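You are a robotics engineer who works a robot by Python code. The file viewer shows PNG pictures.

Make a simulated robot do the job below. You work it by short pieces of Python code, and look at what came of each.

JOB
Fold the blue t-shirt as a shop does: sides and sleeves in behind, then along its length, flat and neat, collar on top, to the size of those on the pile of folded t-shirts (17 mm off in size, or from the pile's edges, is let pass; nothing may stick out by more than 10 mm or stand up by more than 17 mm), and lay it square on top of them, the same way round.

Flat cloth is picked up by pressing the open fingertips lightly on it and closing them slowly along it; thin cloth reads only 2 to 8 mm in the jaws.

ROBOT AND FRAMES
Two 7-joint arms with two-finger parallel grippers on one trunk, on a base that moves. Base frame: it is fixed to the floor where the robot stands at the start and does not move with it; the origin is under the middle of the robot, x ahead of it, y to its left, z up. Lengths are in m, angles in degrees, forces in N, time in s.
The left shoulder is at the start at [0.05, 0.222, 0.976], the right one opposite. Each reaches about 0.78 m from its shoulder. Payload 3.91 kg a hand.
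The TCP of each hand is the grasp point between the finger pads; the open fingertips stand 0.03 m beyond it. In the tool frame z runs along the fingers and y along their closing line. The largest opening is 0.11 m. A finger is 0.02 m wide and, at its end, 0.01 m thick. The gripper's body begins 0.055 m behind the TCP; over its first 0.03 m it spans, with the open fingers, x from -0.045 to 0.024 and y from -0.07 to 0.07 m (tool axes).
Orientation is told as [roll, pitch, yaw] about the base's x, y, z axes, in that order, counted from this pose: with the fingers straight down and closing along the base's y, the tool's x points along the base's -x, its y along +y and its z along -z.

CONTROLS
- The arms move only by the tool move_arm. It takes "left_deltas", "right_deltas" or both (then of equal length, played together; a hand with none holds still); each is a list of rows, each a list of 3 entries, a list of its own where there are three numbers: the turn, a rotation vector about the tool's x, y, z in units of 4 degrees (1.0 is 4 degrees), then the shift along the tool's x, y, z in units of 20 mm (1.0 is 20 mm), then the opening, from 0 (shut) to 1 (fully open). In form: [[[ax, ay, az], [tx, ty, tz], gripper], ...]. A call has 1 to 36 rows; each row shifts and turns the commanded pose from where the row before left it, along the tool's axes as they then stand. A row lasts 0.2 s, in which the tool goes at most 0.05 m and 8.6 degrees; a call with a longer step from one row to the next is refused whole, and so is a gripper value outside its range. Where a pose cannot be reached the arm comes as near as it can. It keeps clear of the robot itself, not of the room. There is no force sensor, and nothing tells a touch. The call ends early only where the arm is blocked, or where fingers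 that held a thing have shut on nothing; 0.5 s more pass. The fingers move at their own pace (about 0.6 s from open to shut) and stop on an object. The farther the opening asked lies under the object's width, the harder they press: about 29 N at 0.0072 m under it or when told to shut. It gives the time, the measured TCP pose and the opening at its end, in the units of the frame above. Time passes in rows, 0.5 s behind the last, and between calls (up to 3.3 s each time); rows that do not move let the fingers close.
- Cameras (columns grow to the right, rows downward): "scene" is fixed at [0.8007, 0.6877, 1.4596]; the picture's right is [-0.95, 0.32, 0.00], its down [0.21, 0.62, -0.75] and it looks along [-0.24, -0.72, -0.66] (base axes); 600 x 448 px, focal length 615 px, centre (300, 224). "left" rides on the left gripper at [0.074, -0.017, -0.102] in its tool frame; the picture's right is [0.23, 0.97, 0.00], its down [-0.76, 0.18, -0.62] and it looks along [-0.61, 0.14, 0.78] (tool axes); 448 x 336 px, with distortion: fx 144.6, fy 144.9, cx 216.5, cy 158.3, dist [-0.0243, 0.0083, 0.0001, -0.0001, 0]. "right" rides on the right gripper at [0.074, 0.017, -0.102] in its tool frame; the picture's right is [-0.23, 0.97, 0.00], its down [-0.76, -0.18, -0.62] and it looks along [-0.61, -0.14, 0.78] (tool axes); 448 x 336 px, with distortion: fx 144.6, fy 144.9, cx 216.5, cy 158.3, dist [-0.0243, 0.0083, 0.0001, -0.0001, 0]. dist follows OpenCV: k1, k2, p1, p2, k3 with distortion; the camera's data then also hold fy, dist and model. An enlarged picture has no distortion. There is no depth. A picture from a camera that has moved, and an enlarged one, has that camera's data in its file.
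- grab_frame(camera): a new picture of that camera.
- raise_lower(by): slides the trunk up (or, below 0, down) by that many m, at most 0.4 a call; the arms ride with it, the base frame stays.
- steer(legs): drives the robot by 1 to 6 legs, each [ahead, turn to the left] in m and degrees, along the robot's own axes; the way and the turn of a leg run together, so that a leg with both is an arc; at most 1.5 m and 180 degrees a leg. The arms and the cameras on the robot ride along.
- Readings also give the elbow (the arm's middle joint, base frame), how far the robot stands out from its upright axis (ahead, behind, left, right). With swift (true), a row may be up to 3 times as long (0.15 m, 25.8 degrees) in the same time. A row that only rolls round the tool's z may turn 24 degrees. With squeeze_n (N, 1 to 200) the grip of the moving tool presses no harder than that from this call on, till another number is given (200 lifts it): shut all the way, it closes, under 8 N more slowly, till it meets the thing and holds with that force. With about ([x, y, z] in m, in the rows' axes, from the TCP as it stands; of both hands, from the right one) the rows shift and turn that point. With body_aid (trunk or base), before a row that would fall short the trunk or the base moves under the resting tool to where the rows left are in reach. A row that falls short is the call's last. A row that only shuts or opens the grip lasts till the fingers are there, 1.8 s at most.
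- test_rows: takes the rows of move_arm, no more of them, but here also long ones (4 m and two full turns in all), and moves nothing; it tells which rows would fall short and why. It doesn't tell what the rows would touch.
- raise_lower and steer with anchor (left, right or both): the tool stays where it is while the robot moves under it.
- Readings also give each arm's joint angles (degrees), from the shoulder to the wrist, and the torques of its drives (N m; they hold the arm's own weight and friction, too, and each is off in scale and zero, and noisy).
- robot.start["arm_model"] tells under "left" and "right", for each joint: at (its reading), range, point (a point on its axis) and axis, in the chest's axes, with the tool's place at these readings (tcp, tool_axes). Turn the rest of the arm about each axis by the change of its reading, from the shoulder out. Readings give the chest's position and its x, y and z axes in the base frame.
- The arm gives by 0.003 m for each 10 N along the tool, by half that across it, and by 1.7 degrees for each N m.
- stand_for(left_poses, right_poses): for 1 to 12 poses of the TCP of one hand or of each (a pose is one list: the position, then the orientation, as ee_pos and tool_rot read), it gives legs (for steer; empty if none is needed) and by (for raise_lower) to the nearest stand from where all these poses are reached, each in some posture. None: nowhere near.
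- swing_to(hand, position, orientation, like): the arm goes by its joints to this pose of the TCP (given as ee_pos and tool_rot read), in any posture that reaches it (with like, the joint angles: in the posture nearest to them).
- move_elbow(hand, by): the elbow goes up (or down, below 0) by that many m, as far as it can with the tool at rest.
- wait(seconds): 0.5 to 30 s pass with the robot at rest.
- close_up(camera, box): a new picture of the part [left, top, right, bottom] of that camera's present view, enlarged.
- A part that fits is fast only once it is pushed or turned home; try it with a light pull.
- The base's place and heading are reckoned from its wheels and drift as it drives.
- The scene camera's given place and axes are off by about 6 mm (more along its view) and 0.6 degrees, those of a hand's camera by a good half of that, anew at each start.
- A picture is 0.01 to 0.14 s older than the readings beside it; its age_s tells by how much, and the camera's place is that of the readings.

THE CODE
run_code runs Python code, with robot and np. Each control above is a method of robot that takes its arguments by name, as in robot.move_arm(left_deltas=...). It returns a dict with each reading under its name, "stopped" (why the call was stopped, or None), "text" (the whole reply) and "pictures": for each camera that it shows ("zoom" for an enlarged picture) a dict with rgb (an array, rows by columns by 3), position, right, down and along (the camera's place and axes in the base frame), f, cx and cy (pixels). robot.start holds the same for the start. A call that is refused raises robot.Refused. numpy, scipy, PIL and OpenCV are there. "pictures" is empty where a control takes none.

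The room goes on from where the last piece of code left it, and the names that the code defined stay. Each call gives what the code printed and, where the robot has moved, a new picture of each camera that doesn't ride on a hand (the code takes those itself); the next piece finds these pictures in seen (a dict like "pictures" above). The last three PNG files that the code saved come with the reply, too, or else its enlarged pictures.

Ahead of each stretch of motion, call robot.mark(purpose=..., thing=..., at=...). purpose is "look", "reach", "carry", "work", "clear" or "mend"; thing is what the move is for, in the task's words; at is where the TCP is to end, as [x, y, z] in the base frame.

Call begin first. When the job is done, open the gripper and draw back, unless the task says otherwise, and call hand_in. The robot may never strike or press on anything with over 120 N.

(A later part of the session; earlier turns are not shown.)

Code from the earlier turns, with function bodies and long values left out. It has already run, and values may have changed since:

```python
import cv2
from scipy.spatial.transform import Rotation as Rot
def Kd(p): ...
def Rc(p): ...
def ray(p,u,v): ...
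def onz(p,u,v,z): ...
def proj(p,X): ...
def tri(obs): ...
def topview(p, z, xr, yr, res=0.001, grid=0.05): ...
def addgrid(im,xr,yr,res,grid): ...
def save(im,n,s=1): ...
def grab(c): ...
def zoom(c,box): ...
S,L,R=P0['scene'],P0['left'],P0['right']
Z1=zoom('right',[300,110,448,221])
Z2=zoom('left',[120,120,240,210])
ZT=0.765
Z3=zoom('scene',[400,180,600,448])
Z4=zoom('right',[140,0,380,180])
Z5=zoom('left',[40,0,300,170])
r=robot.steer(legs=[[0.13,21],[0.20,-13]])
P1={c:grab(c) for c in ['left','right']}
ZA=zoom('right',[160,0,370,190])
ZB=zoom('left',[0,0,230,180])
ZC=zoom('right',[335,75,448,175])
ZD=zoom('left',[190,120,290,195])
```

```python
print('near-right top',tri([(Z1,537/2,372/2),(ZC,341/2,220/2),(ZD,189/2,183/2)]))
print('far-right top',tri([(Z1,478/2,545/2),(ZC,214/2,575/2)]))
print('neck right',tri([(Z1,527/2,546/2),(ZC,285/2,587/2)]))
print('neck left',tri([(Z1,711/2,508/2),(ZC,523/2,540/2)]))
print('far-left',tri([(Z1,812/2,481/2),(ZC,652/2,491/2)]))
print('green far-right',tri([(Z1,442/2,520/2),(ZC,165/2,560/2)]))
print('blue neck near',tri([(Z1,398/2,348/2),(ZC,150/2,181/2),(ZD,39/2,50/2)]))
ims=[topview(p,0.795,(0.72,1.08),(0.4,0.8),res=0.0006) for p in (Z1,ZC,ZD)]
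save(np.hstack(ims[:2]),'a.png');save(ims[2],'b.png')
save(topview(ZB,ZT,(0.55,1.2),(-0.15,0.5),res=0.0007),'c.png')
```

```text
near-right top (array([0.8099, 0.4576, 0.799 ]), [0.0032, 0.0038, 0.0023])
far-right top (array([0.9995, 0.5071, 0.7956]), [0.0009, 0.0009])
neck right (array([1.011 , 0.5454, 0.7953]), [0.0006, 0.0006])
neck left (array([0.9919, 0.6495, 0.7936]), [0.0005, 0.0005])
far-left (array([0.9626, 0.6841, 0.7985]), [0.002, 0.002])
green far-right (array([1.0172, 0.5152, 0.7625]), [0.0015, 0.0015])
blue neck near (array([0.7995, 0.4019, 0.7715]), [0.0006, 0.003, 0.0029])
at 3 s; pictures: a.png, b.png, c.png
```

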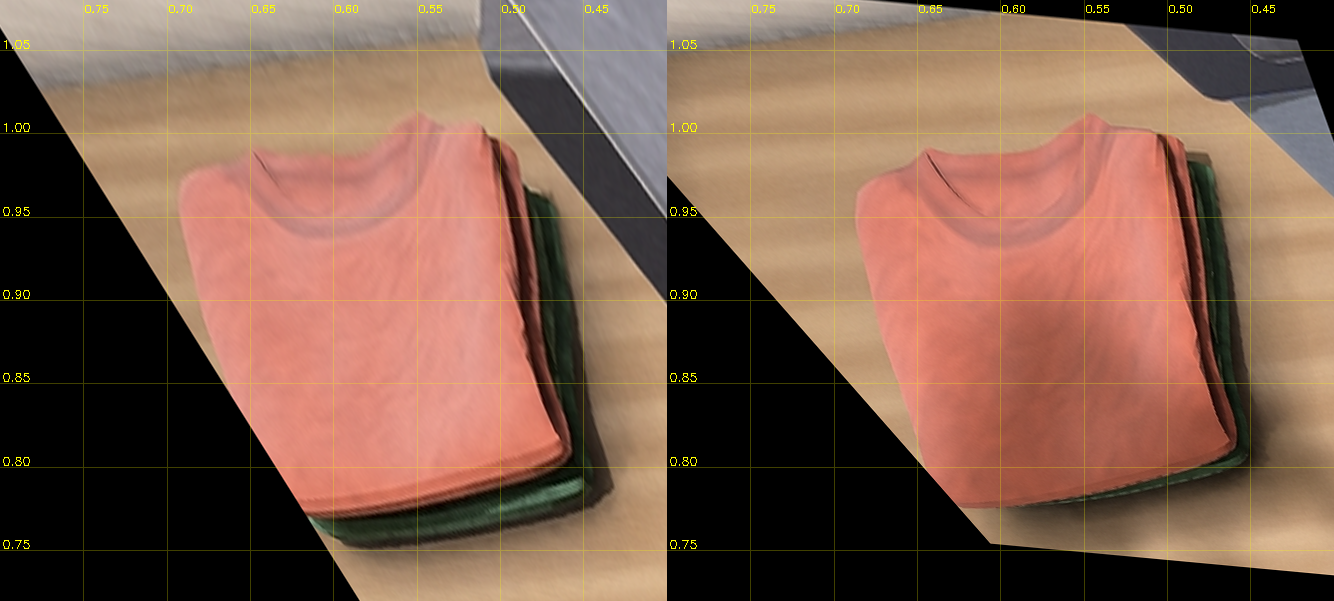

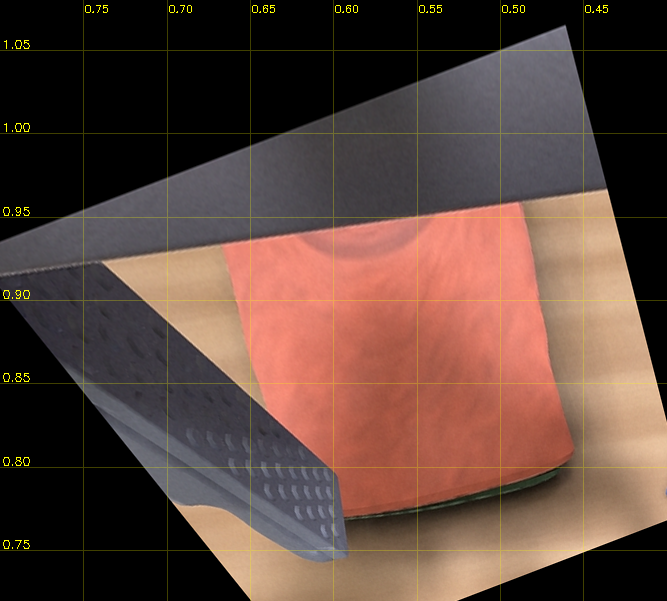

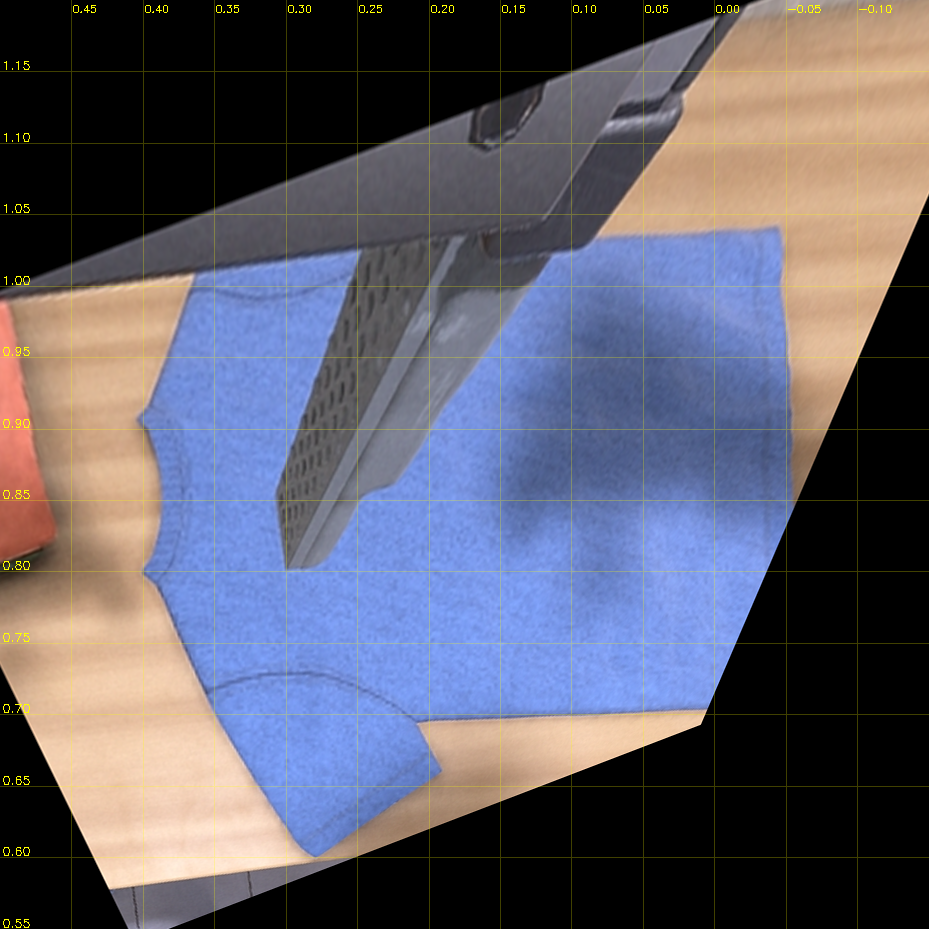

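```python
from scipy.optimize import least_squares
from scipy.spatial.transform import Slerp
R0=np.diag([-1.,1,-1])
def rpy2R(e): return Rot.from_euler('xyz',e,degrees=True).as_matrix()@R0
def R2rpy(Rm): return Rot.from_matrix(Rm@R0).as_euler('xyz',degrees=True)
def ori(yaw,lean=0,toward=0):
    # lean: the hand's body leans by this angle toward the base direction 'toward'
    a=np.radians(toward); ax=np.array([-np.sin(a),np.cos(a),0])
    return Rot.from_rotvec(ax*np.radians(lean)).as_matrix()@rpy2R([0,0,yaw])
AM=robot.start['arm_model']
def fk(h,q,full=False):
    m=AM[h]; Rm=np.eye(3); t=np.zeros(3); pts=[]; axs=[]
    for i in range(7):
        a=np.array(m['axis'][i]);a=a/np.linalg.norm(a);p=np.array(m['point'][i])
        pts.append(Rm@p+t);axs.append(Rm@a)
        Ri=Rot.from_rotvec(a*np.radians(q[i]-m['at'][i])).as_matrix()
        t=t+Rm@(p-Ri@p); Rm=Rm@Ri
    T=Rm@np.array(m['tcp'])+t; A=Rm@np.array(m['tool_axes']).T
    return (T,A,np.array(pts),np.array(axs)) if full else (T,A)
def ik(h,pos,Rm,base,q0=None,w=0.0003):
    bx,by,hd,cz=base; Rb=Rot.from_euler('z',hd,degrees=True).as_matrix()
    p=Rb.T@(np.array(pos)-np.array([bx,by,cz])); Rt=Rb.T@Rm
    rg=np.array(AM[h]['range']); q0=np.clip(np.array(AM[h]['at'] if q0 is None else q0,float),rg[:,0]+1.1,rg[:,1]-1.1)
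    def f(q):
        T,A=fk(h,q); return np.r_[T-p,0.2*Rot.from_matrix(A.T@Rt).as_rotvec(),w*np.radians(q-q0)]
    s=least_squares(f,q0,bounds=(rg[:,0]+1,rg[:,1]-1))
    T,A,pts,_=fk(h,s.x,True)
    return s.x.round(0),round(float(np.linalg.norm(s.fun[:6])),4),(Rb@pts[3]+[bx,by,cz]).round(3)
# shirt frame
SH0=np.array([0.8735,-0.046]); sa=np.radians(2.2)
es=np.array([-np.sin(sa),np.cos(sa)]); ew=np.array([np.cos(sa),np.sin(sa)])
def sw(s,w,z): return np.r_[SH0+s*es+w*ew,z]
def tosw(p): d=np.array(p[:2])-SH0; return np.array([d@es,d@ew])
for n,p in dict(hn=(0.706,-0.052),hf=(1.041,-0.040),an=(0.696,0.210),af=(1.032,0.222),sl=(0.662,0.195),tip=(0.601,0.284),nn=(0.802,0.403),nf=(0.909,0.407),ss=(0.717,0.358)).items(): print(n,tosw(p))
for base in [(0.3245,0.074,8,0.976),(0.40,0.085,8,0.976),(0.40,0.085,8,1.05)]:
    print(base)
    q=np.array(AM['left']['at']);q[6]+=90
    for w,l in [(-0.227,0),(-0.0935,0),(0.025,0),(0.025,20),(0.06,20)]:
        q,e,el=ik('left',sw(0.325,w,0.797),ori(92,l,2),base,q);print(' L',w,l,q,e,el)
    q=np.array(AM['right']['at']);q[6]+=90
    for w,l in [(-0.14,0),(-0.06,30),(-0.02,40)]:
        q,e,el=ik('right',sw(0.03,w,0.797),ori(-88,l,2),base,q);print(' R',w,l,q,e,el)
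for base in [(0.48,0.09,0,0.976),(0.50,0.09,-5,0.976)]:
    print(base)
    q=np.array(AM['left']['at']);q[6]+=90
    for w,l in [(0.227,0),(-0.025,-30)]:
        q,e,el=ik('left',sw(0.325,w,0.797),ori(92,l,2),base,q);print(' L',w,l,q,e,el)
    q=np.array(AM['right']['at']);q[6]+=90
    for w,l in [(0.14,0),(0.05,-30)]:
        q,e,el=ik('right',sw(0.03,w,0.797),ori(-88,l,2),base,q);print(' R',w,l,q,e,el)
save(zoom('scene',[330,0,600,448])['rgb'],'a.png',2)
```

```text
hn [ 0.0004 -0.1676]
hf [-0.0004  0.1676]
an [ 0.2626 -0.1675]
af [0.2617 0.1687]
sl [ 0.2489 -0.2021]
tip [ 0.3402 -0.2596]
nn [ 0.4514 -0.0542]
nf [0.4513 0.0529]
ss [ 0.4097 -0.1409]
(0.3245, 0.074, 8, 0.976)
 L -0.227 0 [ 128.   38. -130.  128.  -73.   62.  -21.] 0.0 [0.516 0.5   1.116]
 L -0.0935 0 [ 117.   28. -125.   95.  -66.   68.  -41.] 0.0 [0.57  0.459 1.088]
 L 0.025 0 [ 104.   12. -121.   52.  -61.   78.  -63.] 0.0 [0.622 0.385 1.039]
 L 0.025 20 [  93.   -7. -129.    8.  -48.  105.  -83.] 0.0157 [0.641 0.292 0.977]
 L 0.06 20 [  93.   -7. -129.    8.  -49.  100.  -83.] 0.0415 [0.641 0.293 0.979]
 R -0.14 0 [ 124.   35. -129.  115.  -70.   64.  -19.] 0.0 [ 0.64  -0.266  1.108]
 R -0.06 30 [ 104.   22. -120.   64.  -48.   97.  -50.] 0.0 [ 0.693 -0.194  1.032]
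 R -0.02 40 [  97.    2. -146.   25.  -23.  114.  -71.] 0.003 [ 0.7   -0.098  0.995]
(0.4, 0.085, 8, 0.976)
 L -0.227 0 [ 118.   46. -115.  143.  -81.   73.   -5.] 0.0028 [0.585 0.541 1.07 ]
 L -0.0935 0 [ 112.   39. -114.  114.  -78.   74.  -25.] 0.0 [0.622 0.513 1.06 ]
 L 0.025 0 [ 105.   26. -111.   82.  -74.   78.  -44.] 0.0 [0.668 0.461 1.042]
 L 0.025 20 [  99.   15. -109.   57.  -63.   98.  -57.] 0.0 [0.697 0.413 1.014]
 L 0.06 20 [  96.    6. -109.   37.  -64.  102.  -67.] 0.0 [0.711 0.367 1.001]
 R -0.14 0 [ 128.   40. -129.  132.  -75.   63.   -5.] 0.0 [ 0.698 -0.279  1.112]
 R -0.06 30 [ 109.   33. -120.   90.  -49.   89.  -38.] 0.0 [ 0.747 -0.238  1.051]
 R -0.02 40 [ 102.   25. -119.   68.  -43.  102.  -48.] 0.0 [ 0.767 -0.197  1.022]
(0.4, 0.085, 8, 1.05)
 L -0.227 0 [ 110.   41. -128.  142. -100.   63.    2.] 0.0 [0.615 0.526 1.119]
 L -0.0935 0 [ 106.   35. -122.  113.  -86.   65.  -23.] 0.0 [0.64  0.503 1.109]
 L 0.025 0 [  99.   24. -116.   81.  -78.   69.  -44.] 0.0 [0.678 0.455 1.085]
 L 0.025 20 [  92.   14. -112.   55.  -65.   91.  -59.] 0.0 [0.702 0.406 1.052]
 L 0.06 20 [  88.    4. -112.   33.  -65.   96.  -70.] 0.0 [0.713 0.357 1.035]
 R -0.14 0 [ 113.   39. -130.  131.  -92.   60.    2.] 0.0 [ 0.729 -0.27   1.134]
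 R -0.06 30 [  96.   33. -116.   88.  -58.   85.  -38.] 0.0 [ 0.757 -0.237  1.07 ]
 R -0.02 40 [  90.   24. -114.   64.  -52.   99.  -49.] 0.0 [ 0.772 -0.192  1.043]
(0.48, 0.09, 0, 0.976)
 L 0.227 0 [ 104.   15. -128.   44.  -55.   78.  -67.] 0.0 [0.816 0.372 1.035]
 L -0.025 -30 [  92.   59.  -96.  143. -121.   86.   -2.] 0.0069 [0.701 0.557 0.98 ]
 R 0.14 0 [ 111.   15. -125.   72.  -60.   71.  -47.] 0.0 [ 0.806 -0.195  1.07 ]
 R 0.05 -30 [ 115.   32. -120.  122. -113.   64.    4.] 0.0 [ 0.771 -0.277  1.076]
(0.5, 0.09, -5, 0.976)
 L 0.227 0 [ 111.   28. -131.   63.  -59.   73.  -59.] 0.0 [0.837 0.409 1.061]
 L -0.025 -30 [  88.   63.  -89.  143. -115.   91.   -3.] 0.0371 [0.744 0.549 0.97 ]
 R 0.14 0 [ 111.   10. -123.   72.  -60.   71.  -46.] 0.0 [ 0.807 -0.195  1.071]
 R 0.05 -30 [ 114.   27. -118.  122. -113.   64.    5.] 0.0 [ 0.773 -0.276  1.078]
at 3 s; pictures: a.png
```

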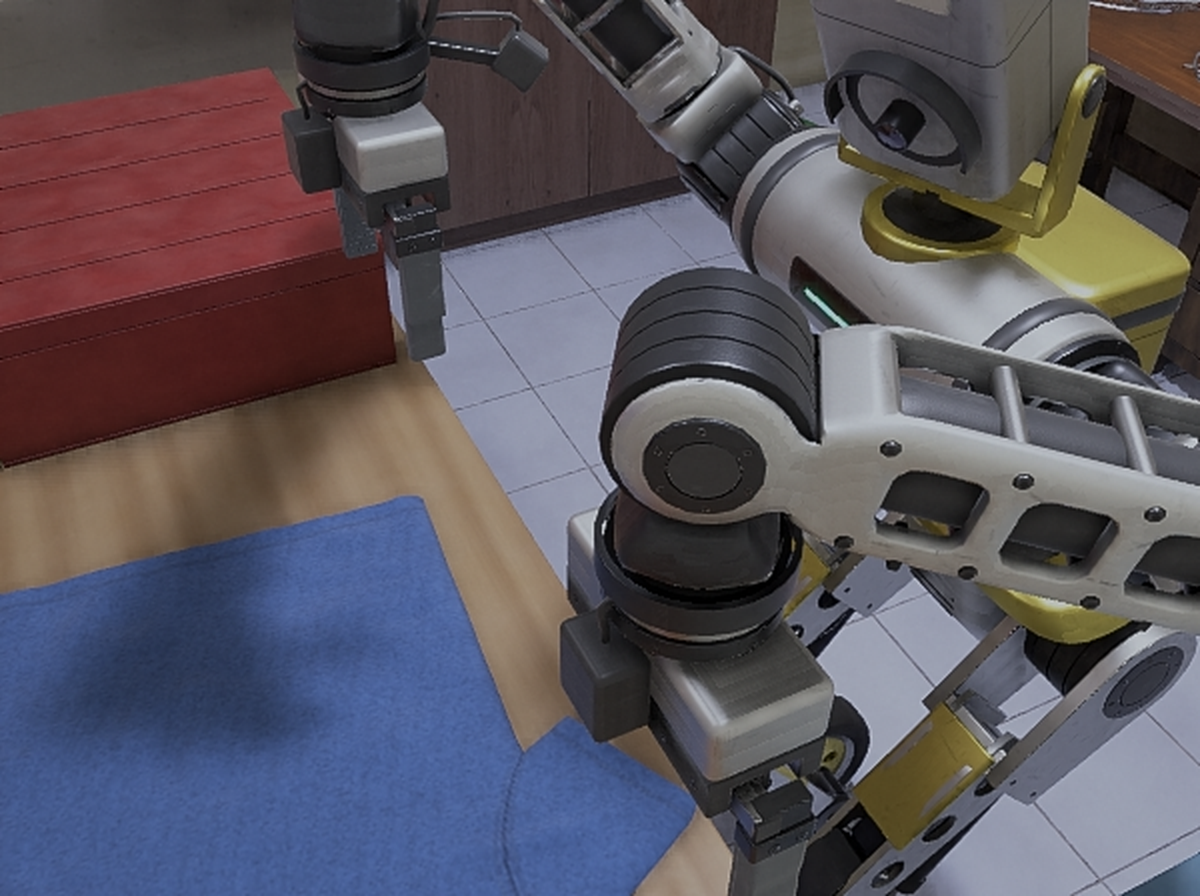

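```python
CMD={}; LAST={}
def sync(r,hands=('left','right')):
    for h in hands: CMD[h]=(np.array(r[h+'_ee_pos'],float),rpy2R(r[h+'_tool_rot']),CMD[h][2] if h in CMD else 0.11)
def torows(h,wps,start=None):
    p,Rm,g=start or CMD[h]; rows=[]
    for q,Q,gg in wps:
        rv=np.degrees(Rot.from_matrix(Rm.T@Q).as_rotvec())/4; t=Rm.T@(np.array(q)-p)/0.02
        rows.append([[float(x) for x in rv],[float(x) for x in t],float(np.clip(gg/0.11,0,1))]); p,Rm=np.array(q,float),Q
    return rows
def ease(n,k=0.7):
    t=np.arange(1,n+1)/n; return (1-k)*t+k*(0.5-0.5*np.cos(np.pi*t))
def seg(a,b,n,k=0.7,ctrl=None):
    sl=Slerp([0,1],Rot.from_matrix([a[1],b[1]])); out=[]
    for t in np.clip(ease(n,k),0,1):
        p=(1-t)*np.array(a[0])+t*np.array(b[0]) if ctrl is None else (1-t)**2*np.array(a[0])+2*t*(1-t)*np.array(ctrl)+t*t*np.array(b[0])
        out.append((p,sl(t).as_matrix(),(1-t)*a[2]+t*b[2]))
    return out
def rep(r):
    LAST['r']=r
    if r['stopped']: print('STOPPED',r['stopped'])
    for h in ('left','right'):
        print(h,r[h+'_ee_pos'],r[h+'_tool_rot'],'gap',r[h+'_finger_gap'],'err mm',((np.array(r[h+'_ee_pos'])-CMD[h][0])*1000).round(1),'\n    q',r[h+'_joint angles'],'tq',r[h+'_joint torques'],'elb',r[h+'_elbow'])
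    print('t',r['clock'],'base',r['robot x, y, heading'],'chest',r['chest position'])
def go(L=None,R=None,quiet=False,**kw):
    a={}
    if L: a['left_deltas']=torows('left',L)
    if R: a['right_deltas']=torows('right',R)
    r=robot.move_arm(**a,**kw)
    if L: CMD['left']=L[-1]
    if R: CMD['right']=R[-1]
    LAST['r']=r
    if not quiet or r['stopped']: rep(r)
    return r
def test(L=None,R=None):
    a={}
    if L: a['left_deltas']=torows('left',L)
    if R: a['right_deltas']=torows('right',R)
    t=robot.test_rows(**a); print(t['text']); return t
gL=sw(0.335,-0.225,0.83); gR=sw(0.04,-0.1405,0.83)
robot.mark(purpose="reach",thing="near sleeve and near hem corner of the blue t-shirt",at=gL.tolist())
r=robot.steer(legs=[[0.05,0]]); sync(r); rep(r)
P2={c:grab(c) for c in ['left','right']}
ZE=zoom('left',[190,100,290,195]); ZF=zoom('right',[160,0,370,190])
Lw=seg(CMD['left'],(gL,ori(92.2),0.040),15,k=0.5,ctrl=[gL[0]+0.02,gL[1]+0.02,0.95])
Rw=seg(CMD['right'],(gR,ori(-87.8),0.035),15,k=0.5,ctrl=[gR[0],gR[1],0.95])
t=test(Lw,Rw)
save(topview(ZE,0.797,(0.72,1.08),(0.4,0.8),res=0.0006),'a.png');save(topview(ZF,ZT,(0.55,1.2),(-0.15,0.5),res=0.0007),'b.png')
```

```text
left [0.7307, 0.4294, 1.0316] [0.0, 0.0, 7.9] gap 0.1099 err mm [0. 0. 0.] 
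    q [151.4, 48.8, -128.5, 92.1, -53.3, 101.4, -146.5] tq [12.98, -4.2, 5.83, -2.1, 0.15, -0.07, 0.03] elb [0.471, 0.536, 1.153]
right [0.7766, 0.0699, 1.0614] [0.1, 0.0, 7.9] gap 0.1099 err mm [0. 0. 0.] 
    q [142.1, 18.5, -110.5, 81.5, -41.9, 97.4, -122.9] tq [12.78, 0.92, 4.04, -2.6, -0.04, -0.03, -0.01] elb [0.645, -0.182, 1.2]
t 4.2 base [0.372, 0.0799, 8.0] chest [0.373, 0.0817, 0.9764]
every row is in reach
at 4 s; pictures: scene, a.png, b.png
```

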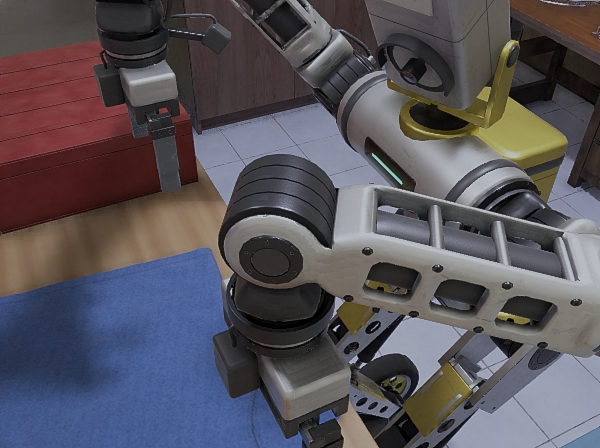

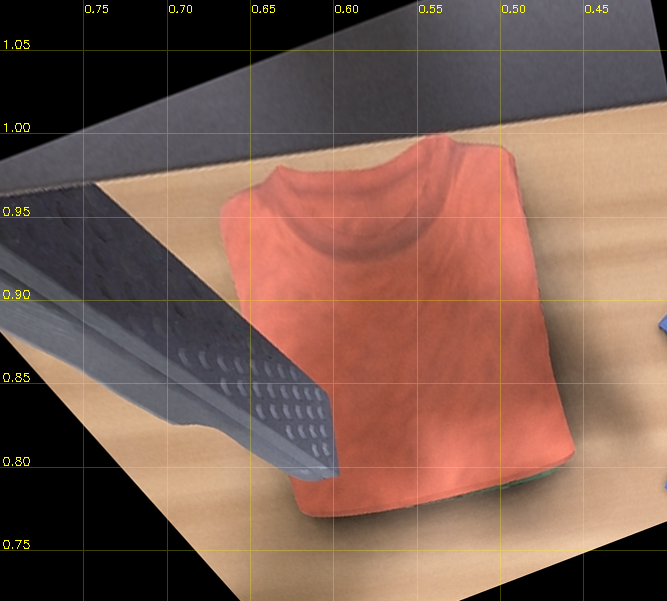

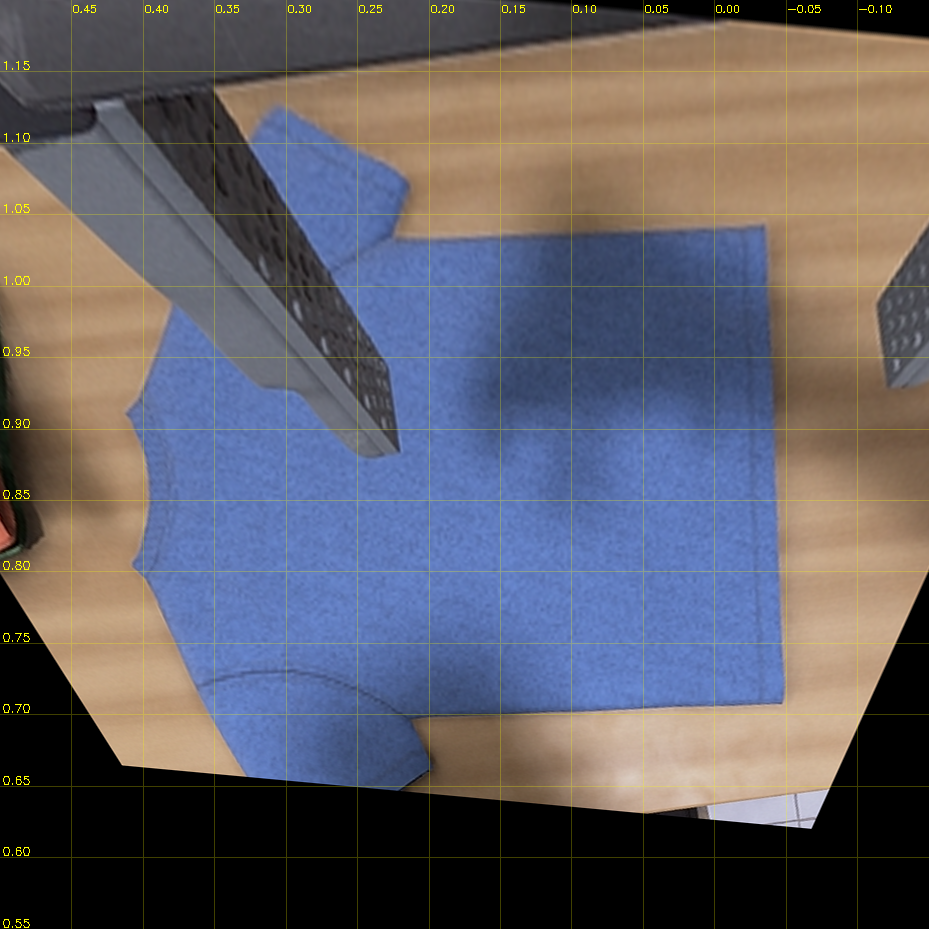

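```python
r=go(Lw,Rw)
P3={c:grab(c) for c in ['left','right']}
save(P3['left']['rgb'],'l.png',2);save(P3['right']['rgb'],'r.png',2)
```

```text
left [0.6356, 0.28, 0.8296] [0.2, -0.2, 91.9] gap 0.04 err mm [-0.2 -0.1 -0.4] 
    q [134.3, 44.5, -126.0, 137.4, -69.7, 67.6, -17.2] tq [11.08, -2.16, 5.37, -1.57, 0.27, -0.11, 0.04] elb [0.531, 0.527, 1.124]
right [0.7317, -0.0117, 0.8299] [-0.1, -0.2, -88.1] gap 0.0351 err mm [ 0.1 -0.3 -0.1] 
    q [132.1, 36.8, -127.6, 124.8, -66.3, 65.5, -12.3] tq [12.06, -2.14, 4.78, -1.38, 0.02, 0.04, -0.07] elb [0.667, -0.269, 1.133]
t 7.6 base [0.3721, 0.0799, 8.0] chest [0.3729, 0.0818, 0.9759]
at 8 s; pictures: scene, l.png, r.png
```

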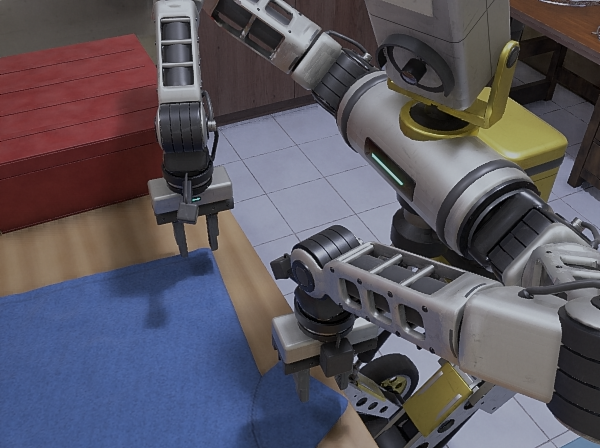

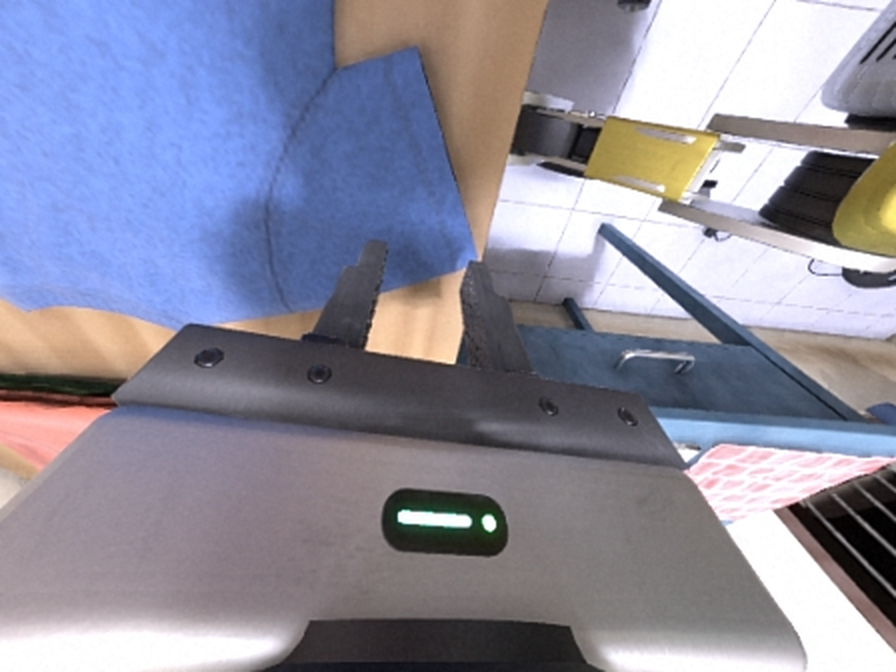

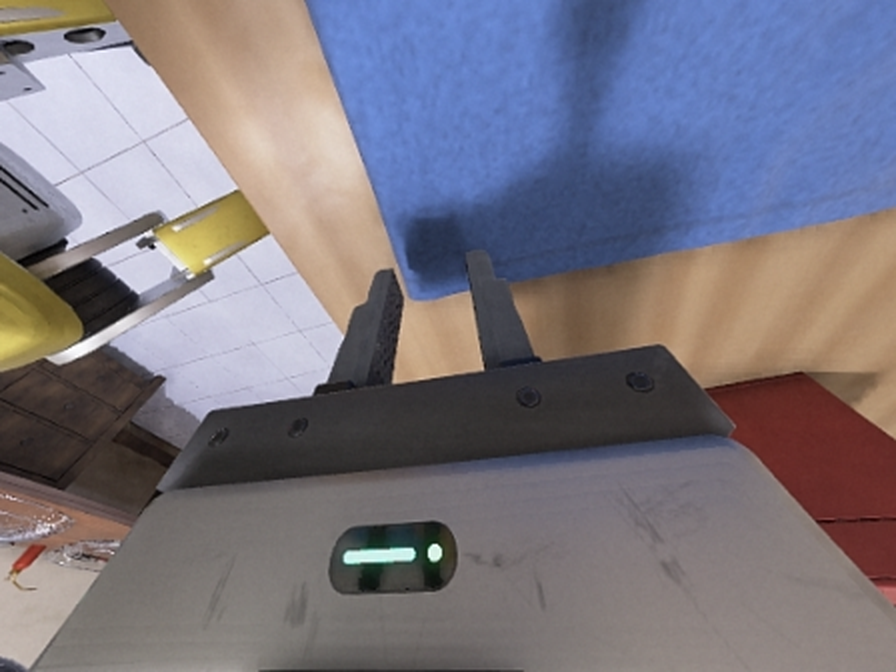

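```python
ZG=zoom('left',[150,10,270,160]);ZH=zoom('right',[160,80,280,170])
def fingers(h,r=None):
    r=r or LAST['r']; p=np.array(r[h+'_ee_pos']);Rm=rpy2R(r[h+'_tool_rot']);g=r[h+'_finger_gap']/2
    return [np.array([p+Rm@np.array([x,s*y,0.03]) for x,y in [(-.01,g),(.01,g),(.01,g+.01),(-.01,g+.01)]]) for s in (1,-1)]
def draw(p,polys,s=2,col=(255,0,0)):
    im=cv2.resize(p['rgb'],None,fx=s,fy=s,interpolation=cv2.INTER_CUBIC)
    for P in polys: cv2.polylines(im,[np.round((proj(p,P)+0.5)*s-0.5).astype(np.int32)],True,col,1)
    return im
def flat(F,z): return [np.c_[f[:,:2],np.full(len(f),z)] for f in F]
save(draw(ZG,fingers('left')+flat(fingers('left'),0.766)),'a.png');save(draw(ZH,fingers('right')+flat(fingers('right'),0.766)),'b.png')
print('sleeve low',tri([(P3['left'],208,23.3),(P1['left'],107.8,26.8),(L,169,160)]))
print('armpit',tri([(P3['left'],167.5,34.7),(P1['left'],117.3,51.3),(P1['right'],280,62.3)]))
print('hem',tri([(P3['right'],205.5,150.5),(P1['right'],171.5,78.5),(R,242,170.5)]))
for z in (0.76,0.765,0.77): print(z,tosw(onz(P3['left'],208,23.3,z)),tosw(onz(P3['left'],167.5,34.7,z)),tosw(onz(P3['right'],205.5,150.5,z)),tosw(onz(P3['right'],153,0,z)))
```

```text
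sleeve low (array([0.6631, 0.1924, 0.761 ]), [0.0043, 0.0031, 0.0015])
armpit (array([0.6958, 0.211 , 0.7715]), [0.0017, 0.0025, 0.0009])
hem (array([ 0.7076, -0.0456,  0.7707]), [0.0026, 0.001, 0.0019])
0.76 [ 0.2488 -0.1975] [ 0.2644 -0.163 ] [-0.0029 -0.1672] [ 0.152  -0.1669]
0.765 [ 0.2491 -0.1978] [ 0.2643 -0.1643] [ 0.0005 -0.1659] [ 0.1508 -0.1657]
0.77 [ 0.2495 -0.1981] [ 0.2642 -0.1656] [ 0.0039 -0.1646] [ 0.1497 -0.1644]
at 8 s; pictures: a.png, b.png
```

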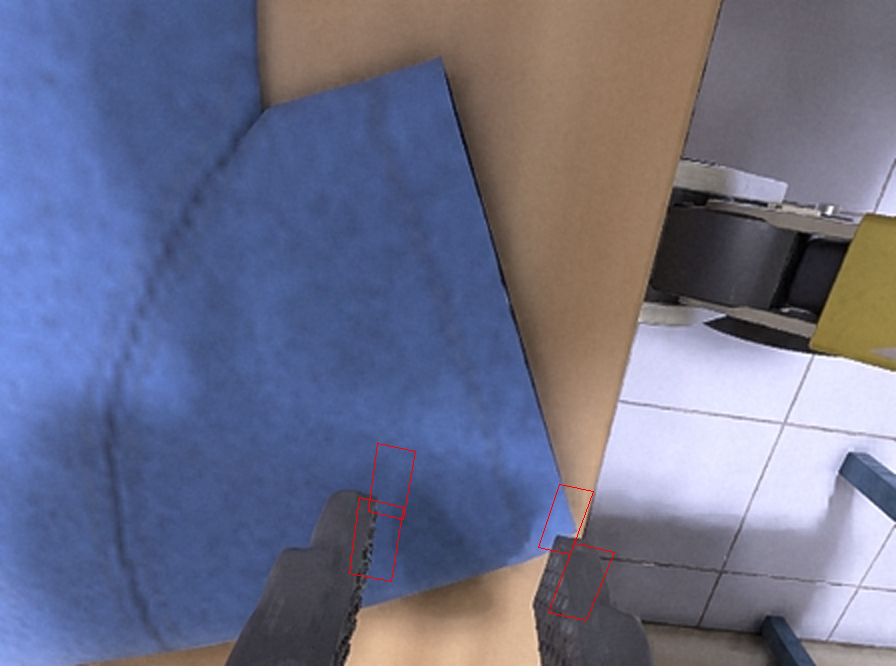

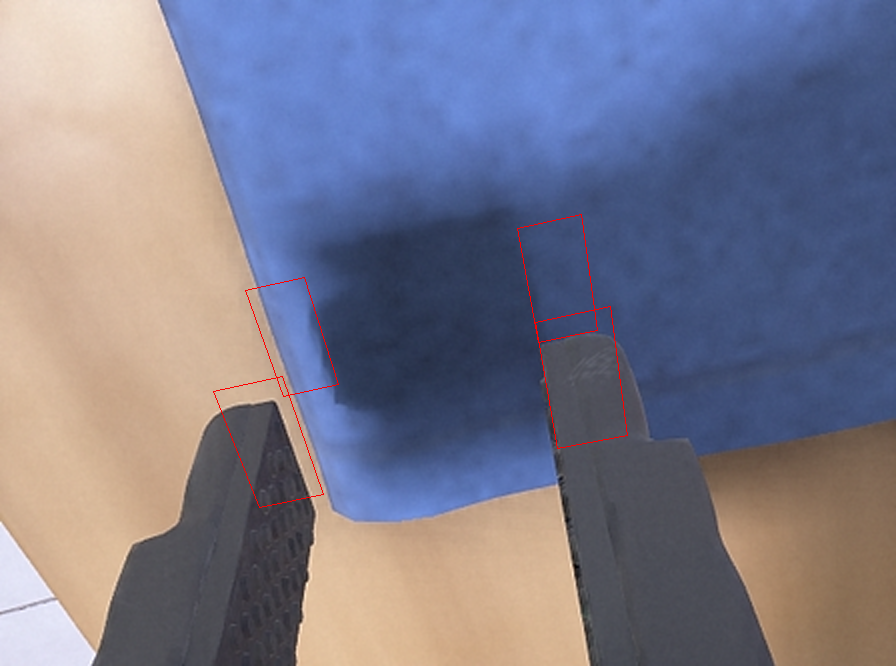

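```python
def tv2px(p,c,r_,z=ZT,xr=(0.55,1.2),yr=(-0.15,0.5),res=0.0007): return proj(p,[xr[1]-r_*res,yr[1]-c*res,z])[0]
OB=[]
def ob(p,cam,st,d,tv=None):
    for k,(u,v) in d.items():
        uv=np.array([u/2,v/2]) if tv is None else tv2px(p,u,v,**tv)
        OB.append((p,cam,st,k,uv))
ob(ZG,'left',2,dict(sl=(443,57),an=(262,107),tip=(579,543)))
ob(ZH,'right',2,dict(hn=(332,515)))
ob(Z2,'left',0,dict(sl=(368,300),an=(398,354),tip=(585,223)))
ob(Z1,'right',0,dict(tip=(290,101),nn=(398,348),pr=(527,546),pl=(711,508)))
ob(Z4,'right',0,dict(hn=(376,629),tip=(766,468),nn=(833,623)))
ob(ZC,'right',1,dict(pr=(285,587),pl=(523,540),nn=(150,181),nf=(56,408)))
ob(ZA,'right',1,dict(hn=(783,703),hf=(765,225),an=(412,717),sl=(432,768),nn=(132,564),nf=(126,413)),tv={})
ob(ZB,'left',1,dict(hf=(778,227),an=(416,721),sl=(442,771),tip=(316,857),nn=(143,573),nf=(137,420)),tv={})
ob(ZF,'right',2,dict(hn=(783,703),hf=(765,226),an=(412,717),sl=(432,769),nn=(132,565),nf=(126,413)),tv={})
ob(ZE,'left',2,dict(pl=(279,165)),tv=dict(z=0.797,xr=(0.72,1.08),yr=(0.4,0.8),res=0.0006))
ob(S,'scene',2,dict(hn=(421,495),sl=(567,716),an=(524,750),tip=(697,803)))
r3=LAST['r']; r1={'left_ee_pos':[0.6813,0.4226,1.0317],'left_tool_rot':[0,0,7.9]}
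FO=[(ZG,'left',r3,0.04,[(-1,1,368,494),(1,1,557,535),(1,-1,533,603)]),(ZH,'right',r3,0.0351,[(-1,1,275,402),(-1,-1,316,512),(1,1,540,343)]),
    (ZD,'left',r1,0.11,[(1,1,686,152),(1,-1,617,277)]),(Z5,'left',robot.start,0.11,[(-1,1,403,432),(-1,-1,406,490),(1,1,781,513),(1,-1,755,560)]),
    (Z4,'right',robot.start,0.11,[(1,1,492,440),(1,-1,493,500),(-1,1,93,525),(-1,-1,116,570)])]
names=sorted({o[3] for o in OB}); cams=['left','right','scene']
def corr(p,c):
    q=dict(p); Rm=Rc(p); q['position']=np.array(p['position'])+Rm.T@c[:3]; R2=Rot.from_rotvec(c[3:]).as_matrix()@Rm
    q['right'],q['down'],q['along']=R2; return q
X0=np.array([tri([(o[0],*o[4]) for o in OB if o[3]==n])[0] for n in names])
def res(x):
    C=x[:18].reshape(3,6); D=np.r_[x[18:24],0,0,0].reshape(3,3); fw,fz,zs=x[24:27]; X=x[27:].reshape(-1,3); e=[]
    for p,cam,st,k,uv in OB:
        P=X[names.index(k)].copy(); P[:2]+=D[st,:2]+D[st,2]*np.array([-P[1],P[0]])
        q=corr(p,C[cams.index(cam)]); d=np.linalg.norm(P-q['position'])
        e+=list((proj(q,P)[0]-uv)/q['f']*d/0.001)
    for p,cam,r,g,l in FO:
        q=corr(p,C[cams.index(cam)])
        for sy,sx,u,v in l:
            P=np.array(r[cam+'_ee_pos'])+rpy2R(r[cam+'_tool_rot'])@[sx*fw,sy*g/2,fz]
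            e+=list((proj(q,P)[0]-[u/2,v/2])/q['f']*0.15/0.0007)
    for i,s in enumerate([1,1,2]): e+=list(C[i,:3]/(0.003*s))+list(C[i,3:]/np.radians(0.35*s))
    e+=list((D[:2]/[0.002,0.002,0.004]).ravel())+[(fw-0.009)/0.002,(fz-0.03)/0.001]
    e+=[(X[i,2]-zs)/0.001 for i,n in enumerate(names) if n[0]!='p']
    return np.array(e)
s=least_squares(res,np.r_[np.zeros(24),0.009,0.03,0.766,X0.ravel()],loss='soft_l1')
CC=dict(zip(cams,s.x[:18].reshape(3,6)))
print(s.x[:18].reshape(3,6),s.x[18:27],np.sqrt(np.mean(s.fun**2)),np.abs(s.fun).max())
cov=np.linalg.inv(s.jac.T@s.jac);print('sd zs',cov[26,26]**.5)
for n,X in zip(names,s.x[27:].reshape(-1,3)): print(n,X,tosw(X))
def grab(c): return corr(robot.grab_frame(camera=c)['pictures'][c],CC[c])
def zoom(c,box): return corr(robot.close_up(camera=c,box=box)['pictures']['zoom'],CC[c])
save(draw(corr(ZG,CC['left']),fingers('left')+flat(fingers('left'),0.766)),'a.png');save(draw(corr(ZH,CC['right']),fingers('right')+flat(fingers('right'),0.766)),'b.png')
```

```text
[[ 0.0027  0.002   0.0029 -0.0013 -0.0066 -0.0029]
 [ 0.0005 -0.0019  0.003  -0.0038 -0.0003  0.0027]
 [-0.0035 -0.0001  0.0046  0.0097 -0.0036  0.002 ]] [-0.0005  0.0002  0.0012  0.0006 -0.0002  0.0007  0.0092  0.0295  0.7629] 0.9898613905490263 5.3093421578289215
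sd zs 0.0019473027653834761
an [0.6964 0.2126 0.7597] [ 0.2652 -0.1671]
hf [ 1.0382 -0.0343  0.7632] [0.0054 0.165 ]
hn [ 0.707  -0.0478  0.7629] [ 0.0046 -0.1664]
nf [0.9074 0.4102 0.7628] [0.4546 0.0514]
nn [0.8021 0.406  0.763 ] [ 0.4544 -0.054 ]
pl [0.9867 0.6452 0.7902] [0.6864 0.1396]
pr [1.01   0.5461 0.7885] [0.5864 0.1591]
sl [0.6608 0.197  0.7635] [ 0.251  -0.2032]
tip [0.6003 0.2856 0.763 ] [ 0.3418 -0.2602]
at 8 s; pictures: a.png, b.png
```

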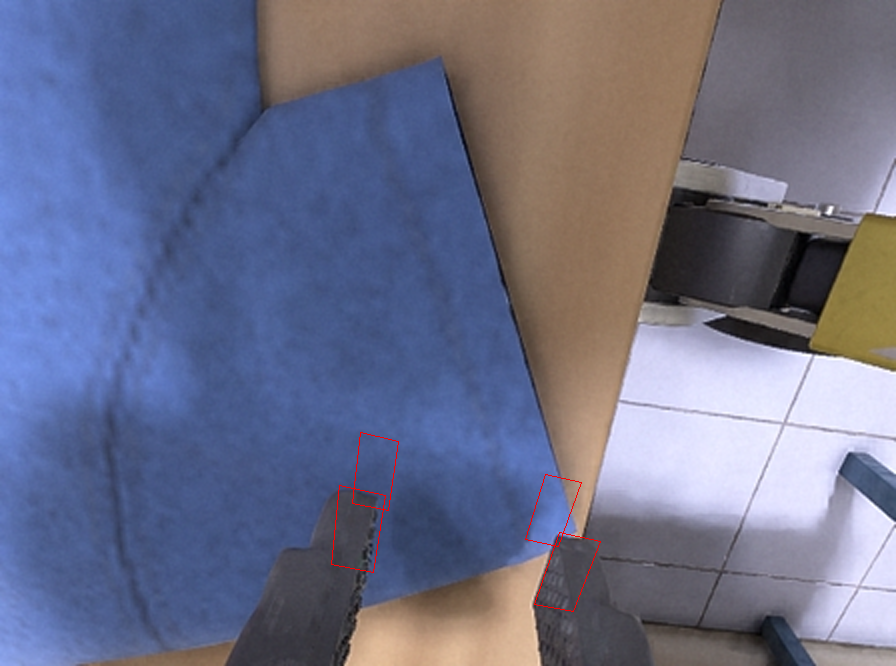

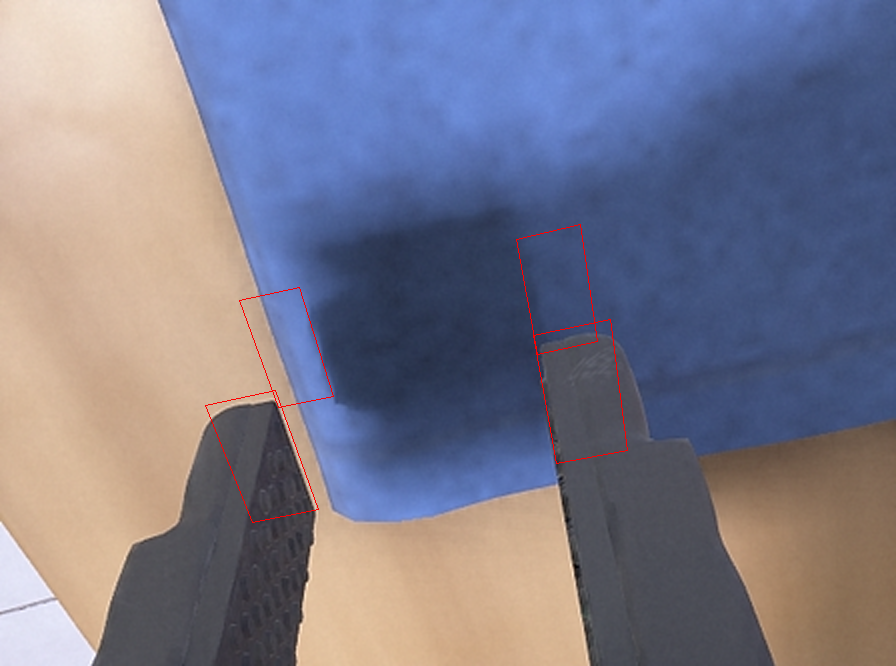

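```python
def force(h,r,r0):
    T,A,pts,axs=fk(h,r[h+'_joint angles'],True)
    J=np.cross(axs,T-pts); d=np.array(r[h+'_joint torques'])-np.array(r0[h+'_joint torques'])
    return (-np.linalg.lstsq(J,d,rcond=None)[0]).round(1)
gL=sw(0.335,-0.2235,0.798); gR=sw(0.042,-0.1385,0.798)
robot.mark(purpose="reach",thing="near sleeve and near hem corner of the blue t-shirt",at=[gL[0],gL[1],0.791])
r=go(seg(CMD['left'],(gL,CMD['left'][1],0.040),4),seg(CMD['right'],(gR,CMD['right'][1],0.035),4)); rf=r
def dz(h,d): p,Rm,g=CMD[h]; return [(p+[0,0,d],Rm,g)]
for i in range(3):
    r=go(dz('left',-0.002),dz('right',-0.002),quiet=True)
    print(round(CMD['left'][0][2],4),[(r[h+'_ee_pos'],force(h,r,rf)) for h in ('left','right')])
save(zoom('left',[170,80,270,155])['rgb'],'a.png',2);save(zoom('right',[175,90,275,165])['rgb'],'b.png',2)
```

```text
left [0.6375, 0.2801, 0.7979] [0.2, -0.1, 92.3] gap 0.04 err mm [ 0.2 -0.1 -0.1] 
    q [127.1, 44.5, -126.2, 137.8, -77.6, 66.2, -13.3] tq [12.82, -1.16, 5.65, -0.99, 0.28, 0.03, -0.06] elb [0.548, 0.53, 1.101]
right [0.7335, -0.0096, 0.7972] [-0.2, -0.2, -87.9] gap 0.0351 err mm [ 0.  -0.3 -0.8] 
    q [125.3, 36.7, -126.9, 124.9, -73.1, 64.1, -9.0] tq [12.76, -1.45, 5.02, -1.24, 0.04, 0.05, -0.09] elb [0.684, -0.266, 1.109]
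t 8.7 base [0.3721, 0.0799, 8.0] chest [0.3731, 0.0818, 0.9754]
0.796 [([0.6376, 0.2801, 0.7963], array([-0.2,  2.1,  5.5])), ([0.7337, -0.0097, 0.7964], array([-1.2, -3.1,  5.3]))]
0.794 [([0.6377, 0.2802, 0.7942], array([0.1, 1.9, 4.9])), ([0.734, -0.0097, 0.7942], array([-0.6, -2.7,  4.3]))]
0.792 [([0.6376, 0.2801, 0.7928], array([-0.2,  1.8,  7.1])), ([0.7339, -0.0096, 0.7926], array([-0.2, -2.8,  5.5]))]
at 10 s; pictures: scene, a.png, b.png
```

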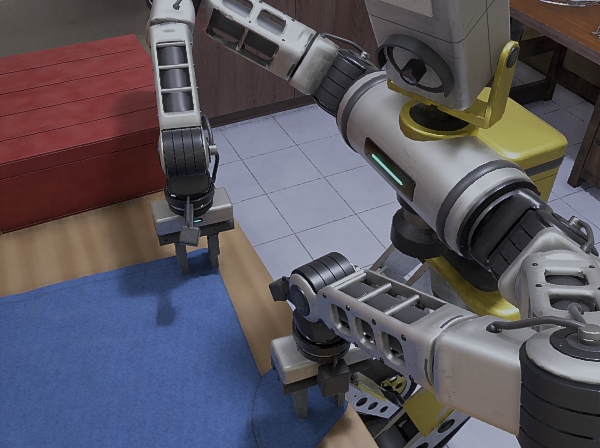

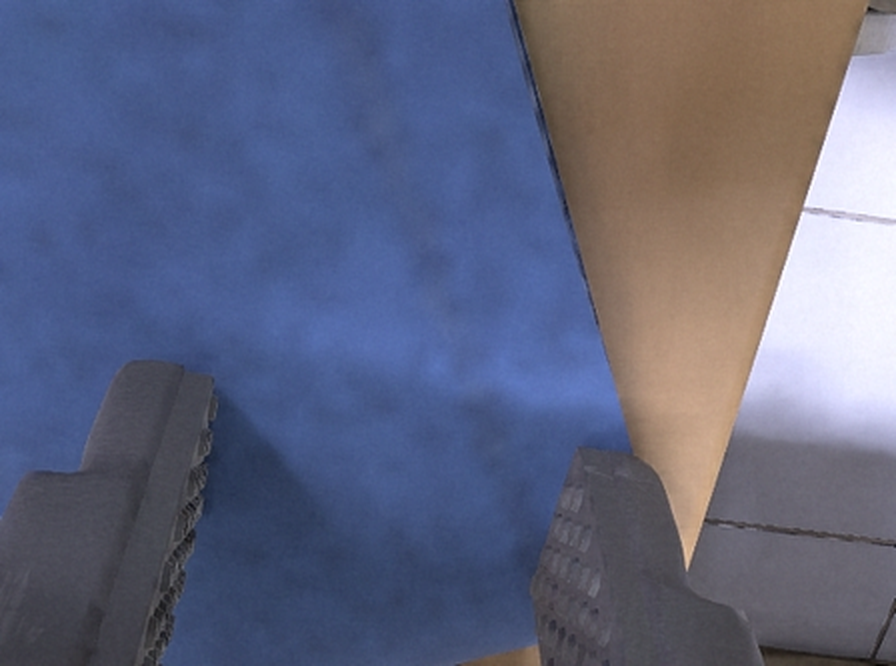

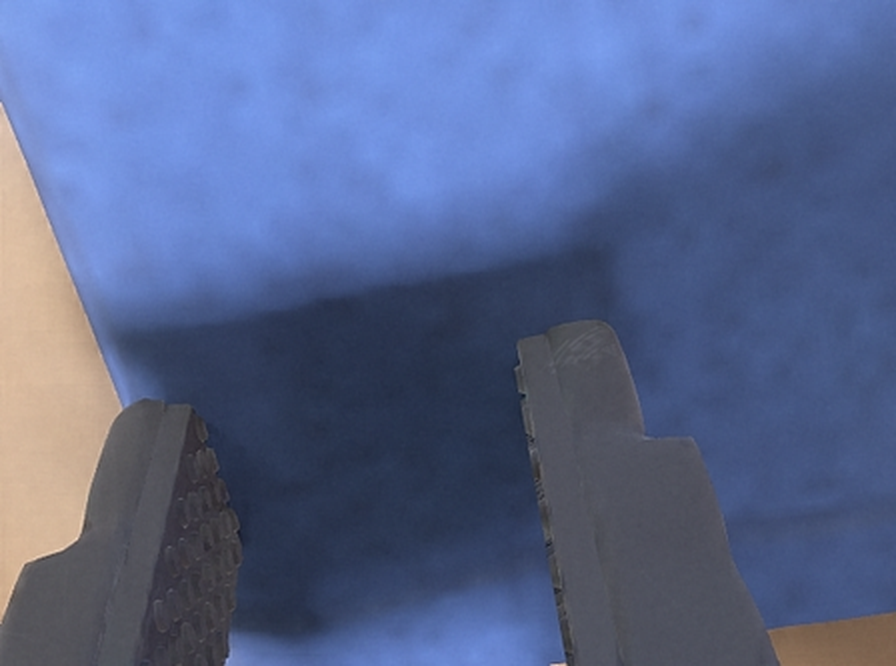

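```python
r=go(dz('left',-0.002),dz('right',-0.002),quiet=True)
print(round(CMD['left'][0][2],4),[(r[h+'_ee_pos'],force(h,r,rf)) for h in ('left','right')],r['chest position'])
save(zoom('left',[170,80,270,155])['rgb'],'a.png',2);save(zoom('right',[175,90,275,165])['rgb'],'b.png',2)
```

```text
0.79 [([0.6375, 0.28, 0.7925], array([-0. ,  1.6, 10.5])), ([0.7339, -0.0096, 0.792], array([-1.1, -4.1, 11. ]))] [0.3726, 0.0816, 0.9757]
at 11 s; pictures: scene, a.png, b.png
```

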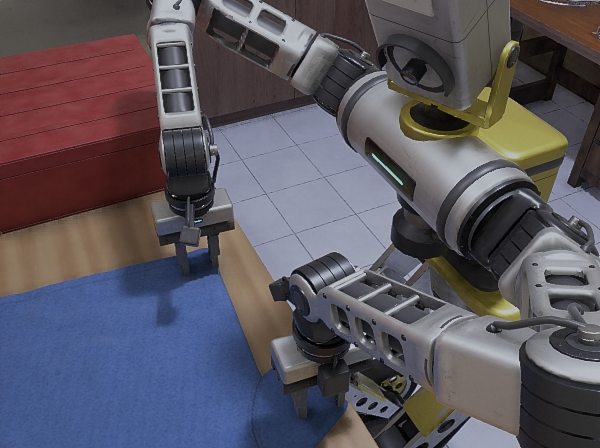

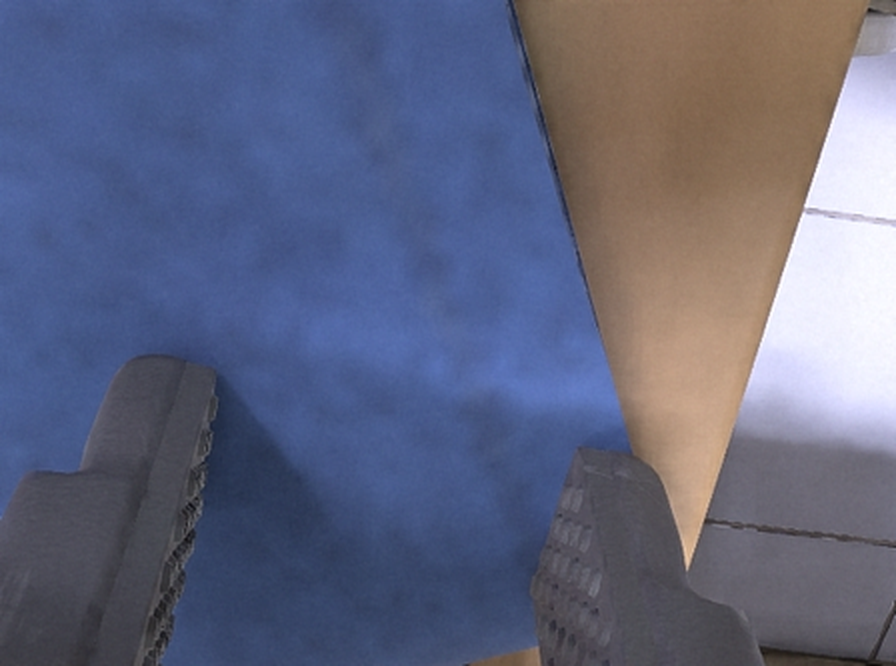

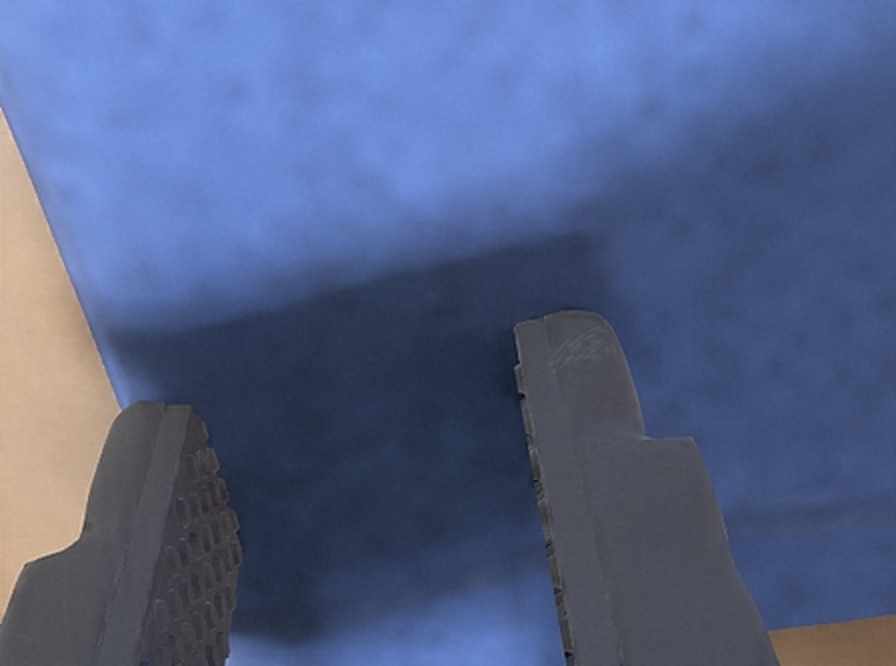

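```python
def pinch(h,d,n=9,gend=0.005,frac=1.0):
    p,Rm,g=CMD[h]; out=[]; d=np.r_[d[:2],0]
    for i in range(1,n+1):
        gi=g*(1-i/n); out.append((p+d*frac*(g-max(gi,gend))/2,Rm,gi))
    return out+[out[-1]]*2
robot.mark(purpose="work",thing="near side and sleeve of the blue t-shirt",at=sw(0.335,0.025,0.805).tolist())
r=go(pinch('left',ew),pinch('right',ew))
save(zoom('left',[140,40,290,160])['rgb'],'a.png',2);save(zoom('right',[150,50,300,170])['rgb'],'b.png',2)
save(zoom('scene',[130,200,400,448])['rgb'],'c.png',1.5)
```

```text
left [0.6539, 0.2808, 0.7925] [-0.2, 0.2, 92.4] gap 0.0035 err mm [-0.9 -0.   2.5] 
    q [125.1, 43.7, -126.2, 134.5, -78.6, 65.7, -15.3] tq [10.26, -1.37, 3.75, -0.74, -0.25, -0.04, 0.02] elb [0.555, 0.528, 1.096]
right [0.7472, -0.0086, 0.7921] [0.1, 0.1, -87.7] gap 0.0038 err mm [-1.3  0.2  2.1] 
    q [123.6, 36.4, -127.0, 122.1, -73.9, 63.9, -11.2] tq [11.04, -1.8, 3.86, -1.1, -0.2, -0.08, -0.03] elb [0.688, -0.264, 1.103]
t 13.4 base [0.3721, 0.0799, 8.0] chest [0.3724, 0.0816, 0.9755]
at 13 s; pictures: scene, a.png, b.png, c.png
```

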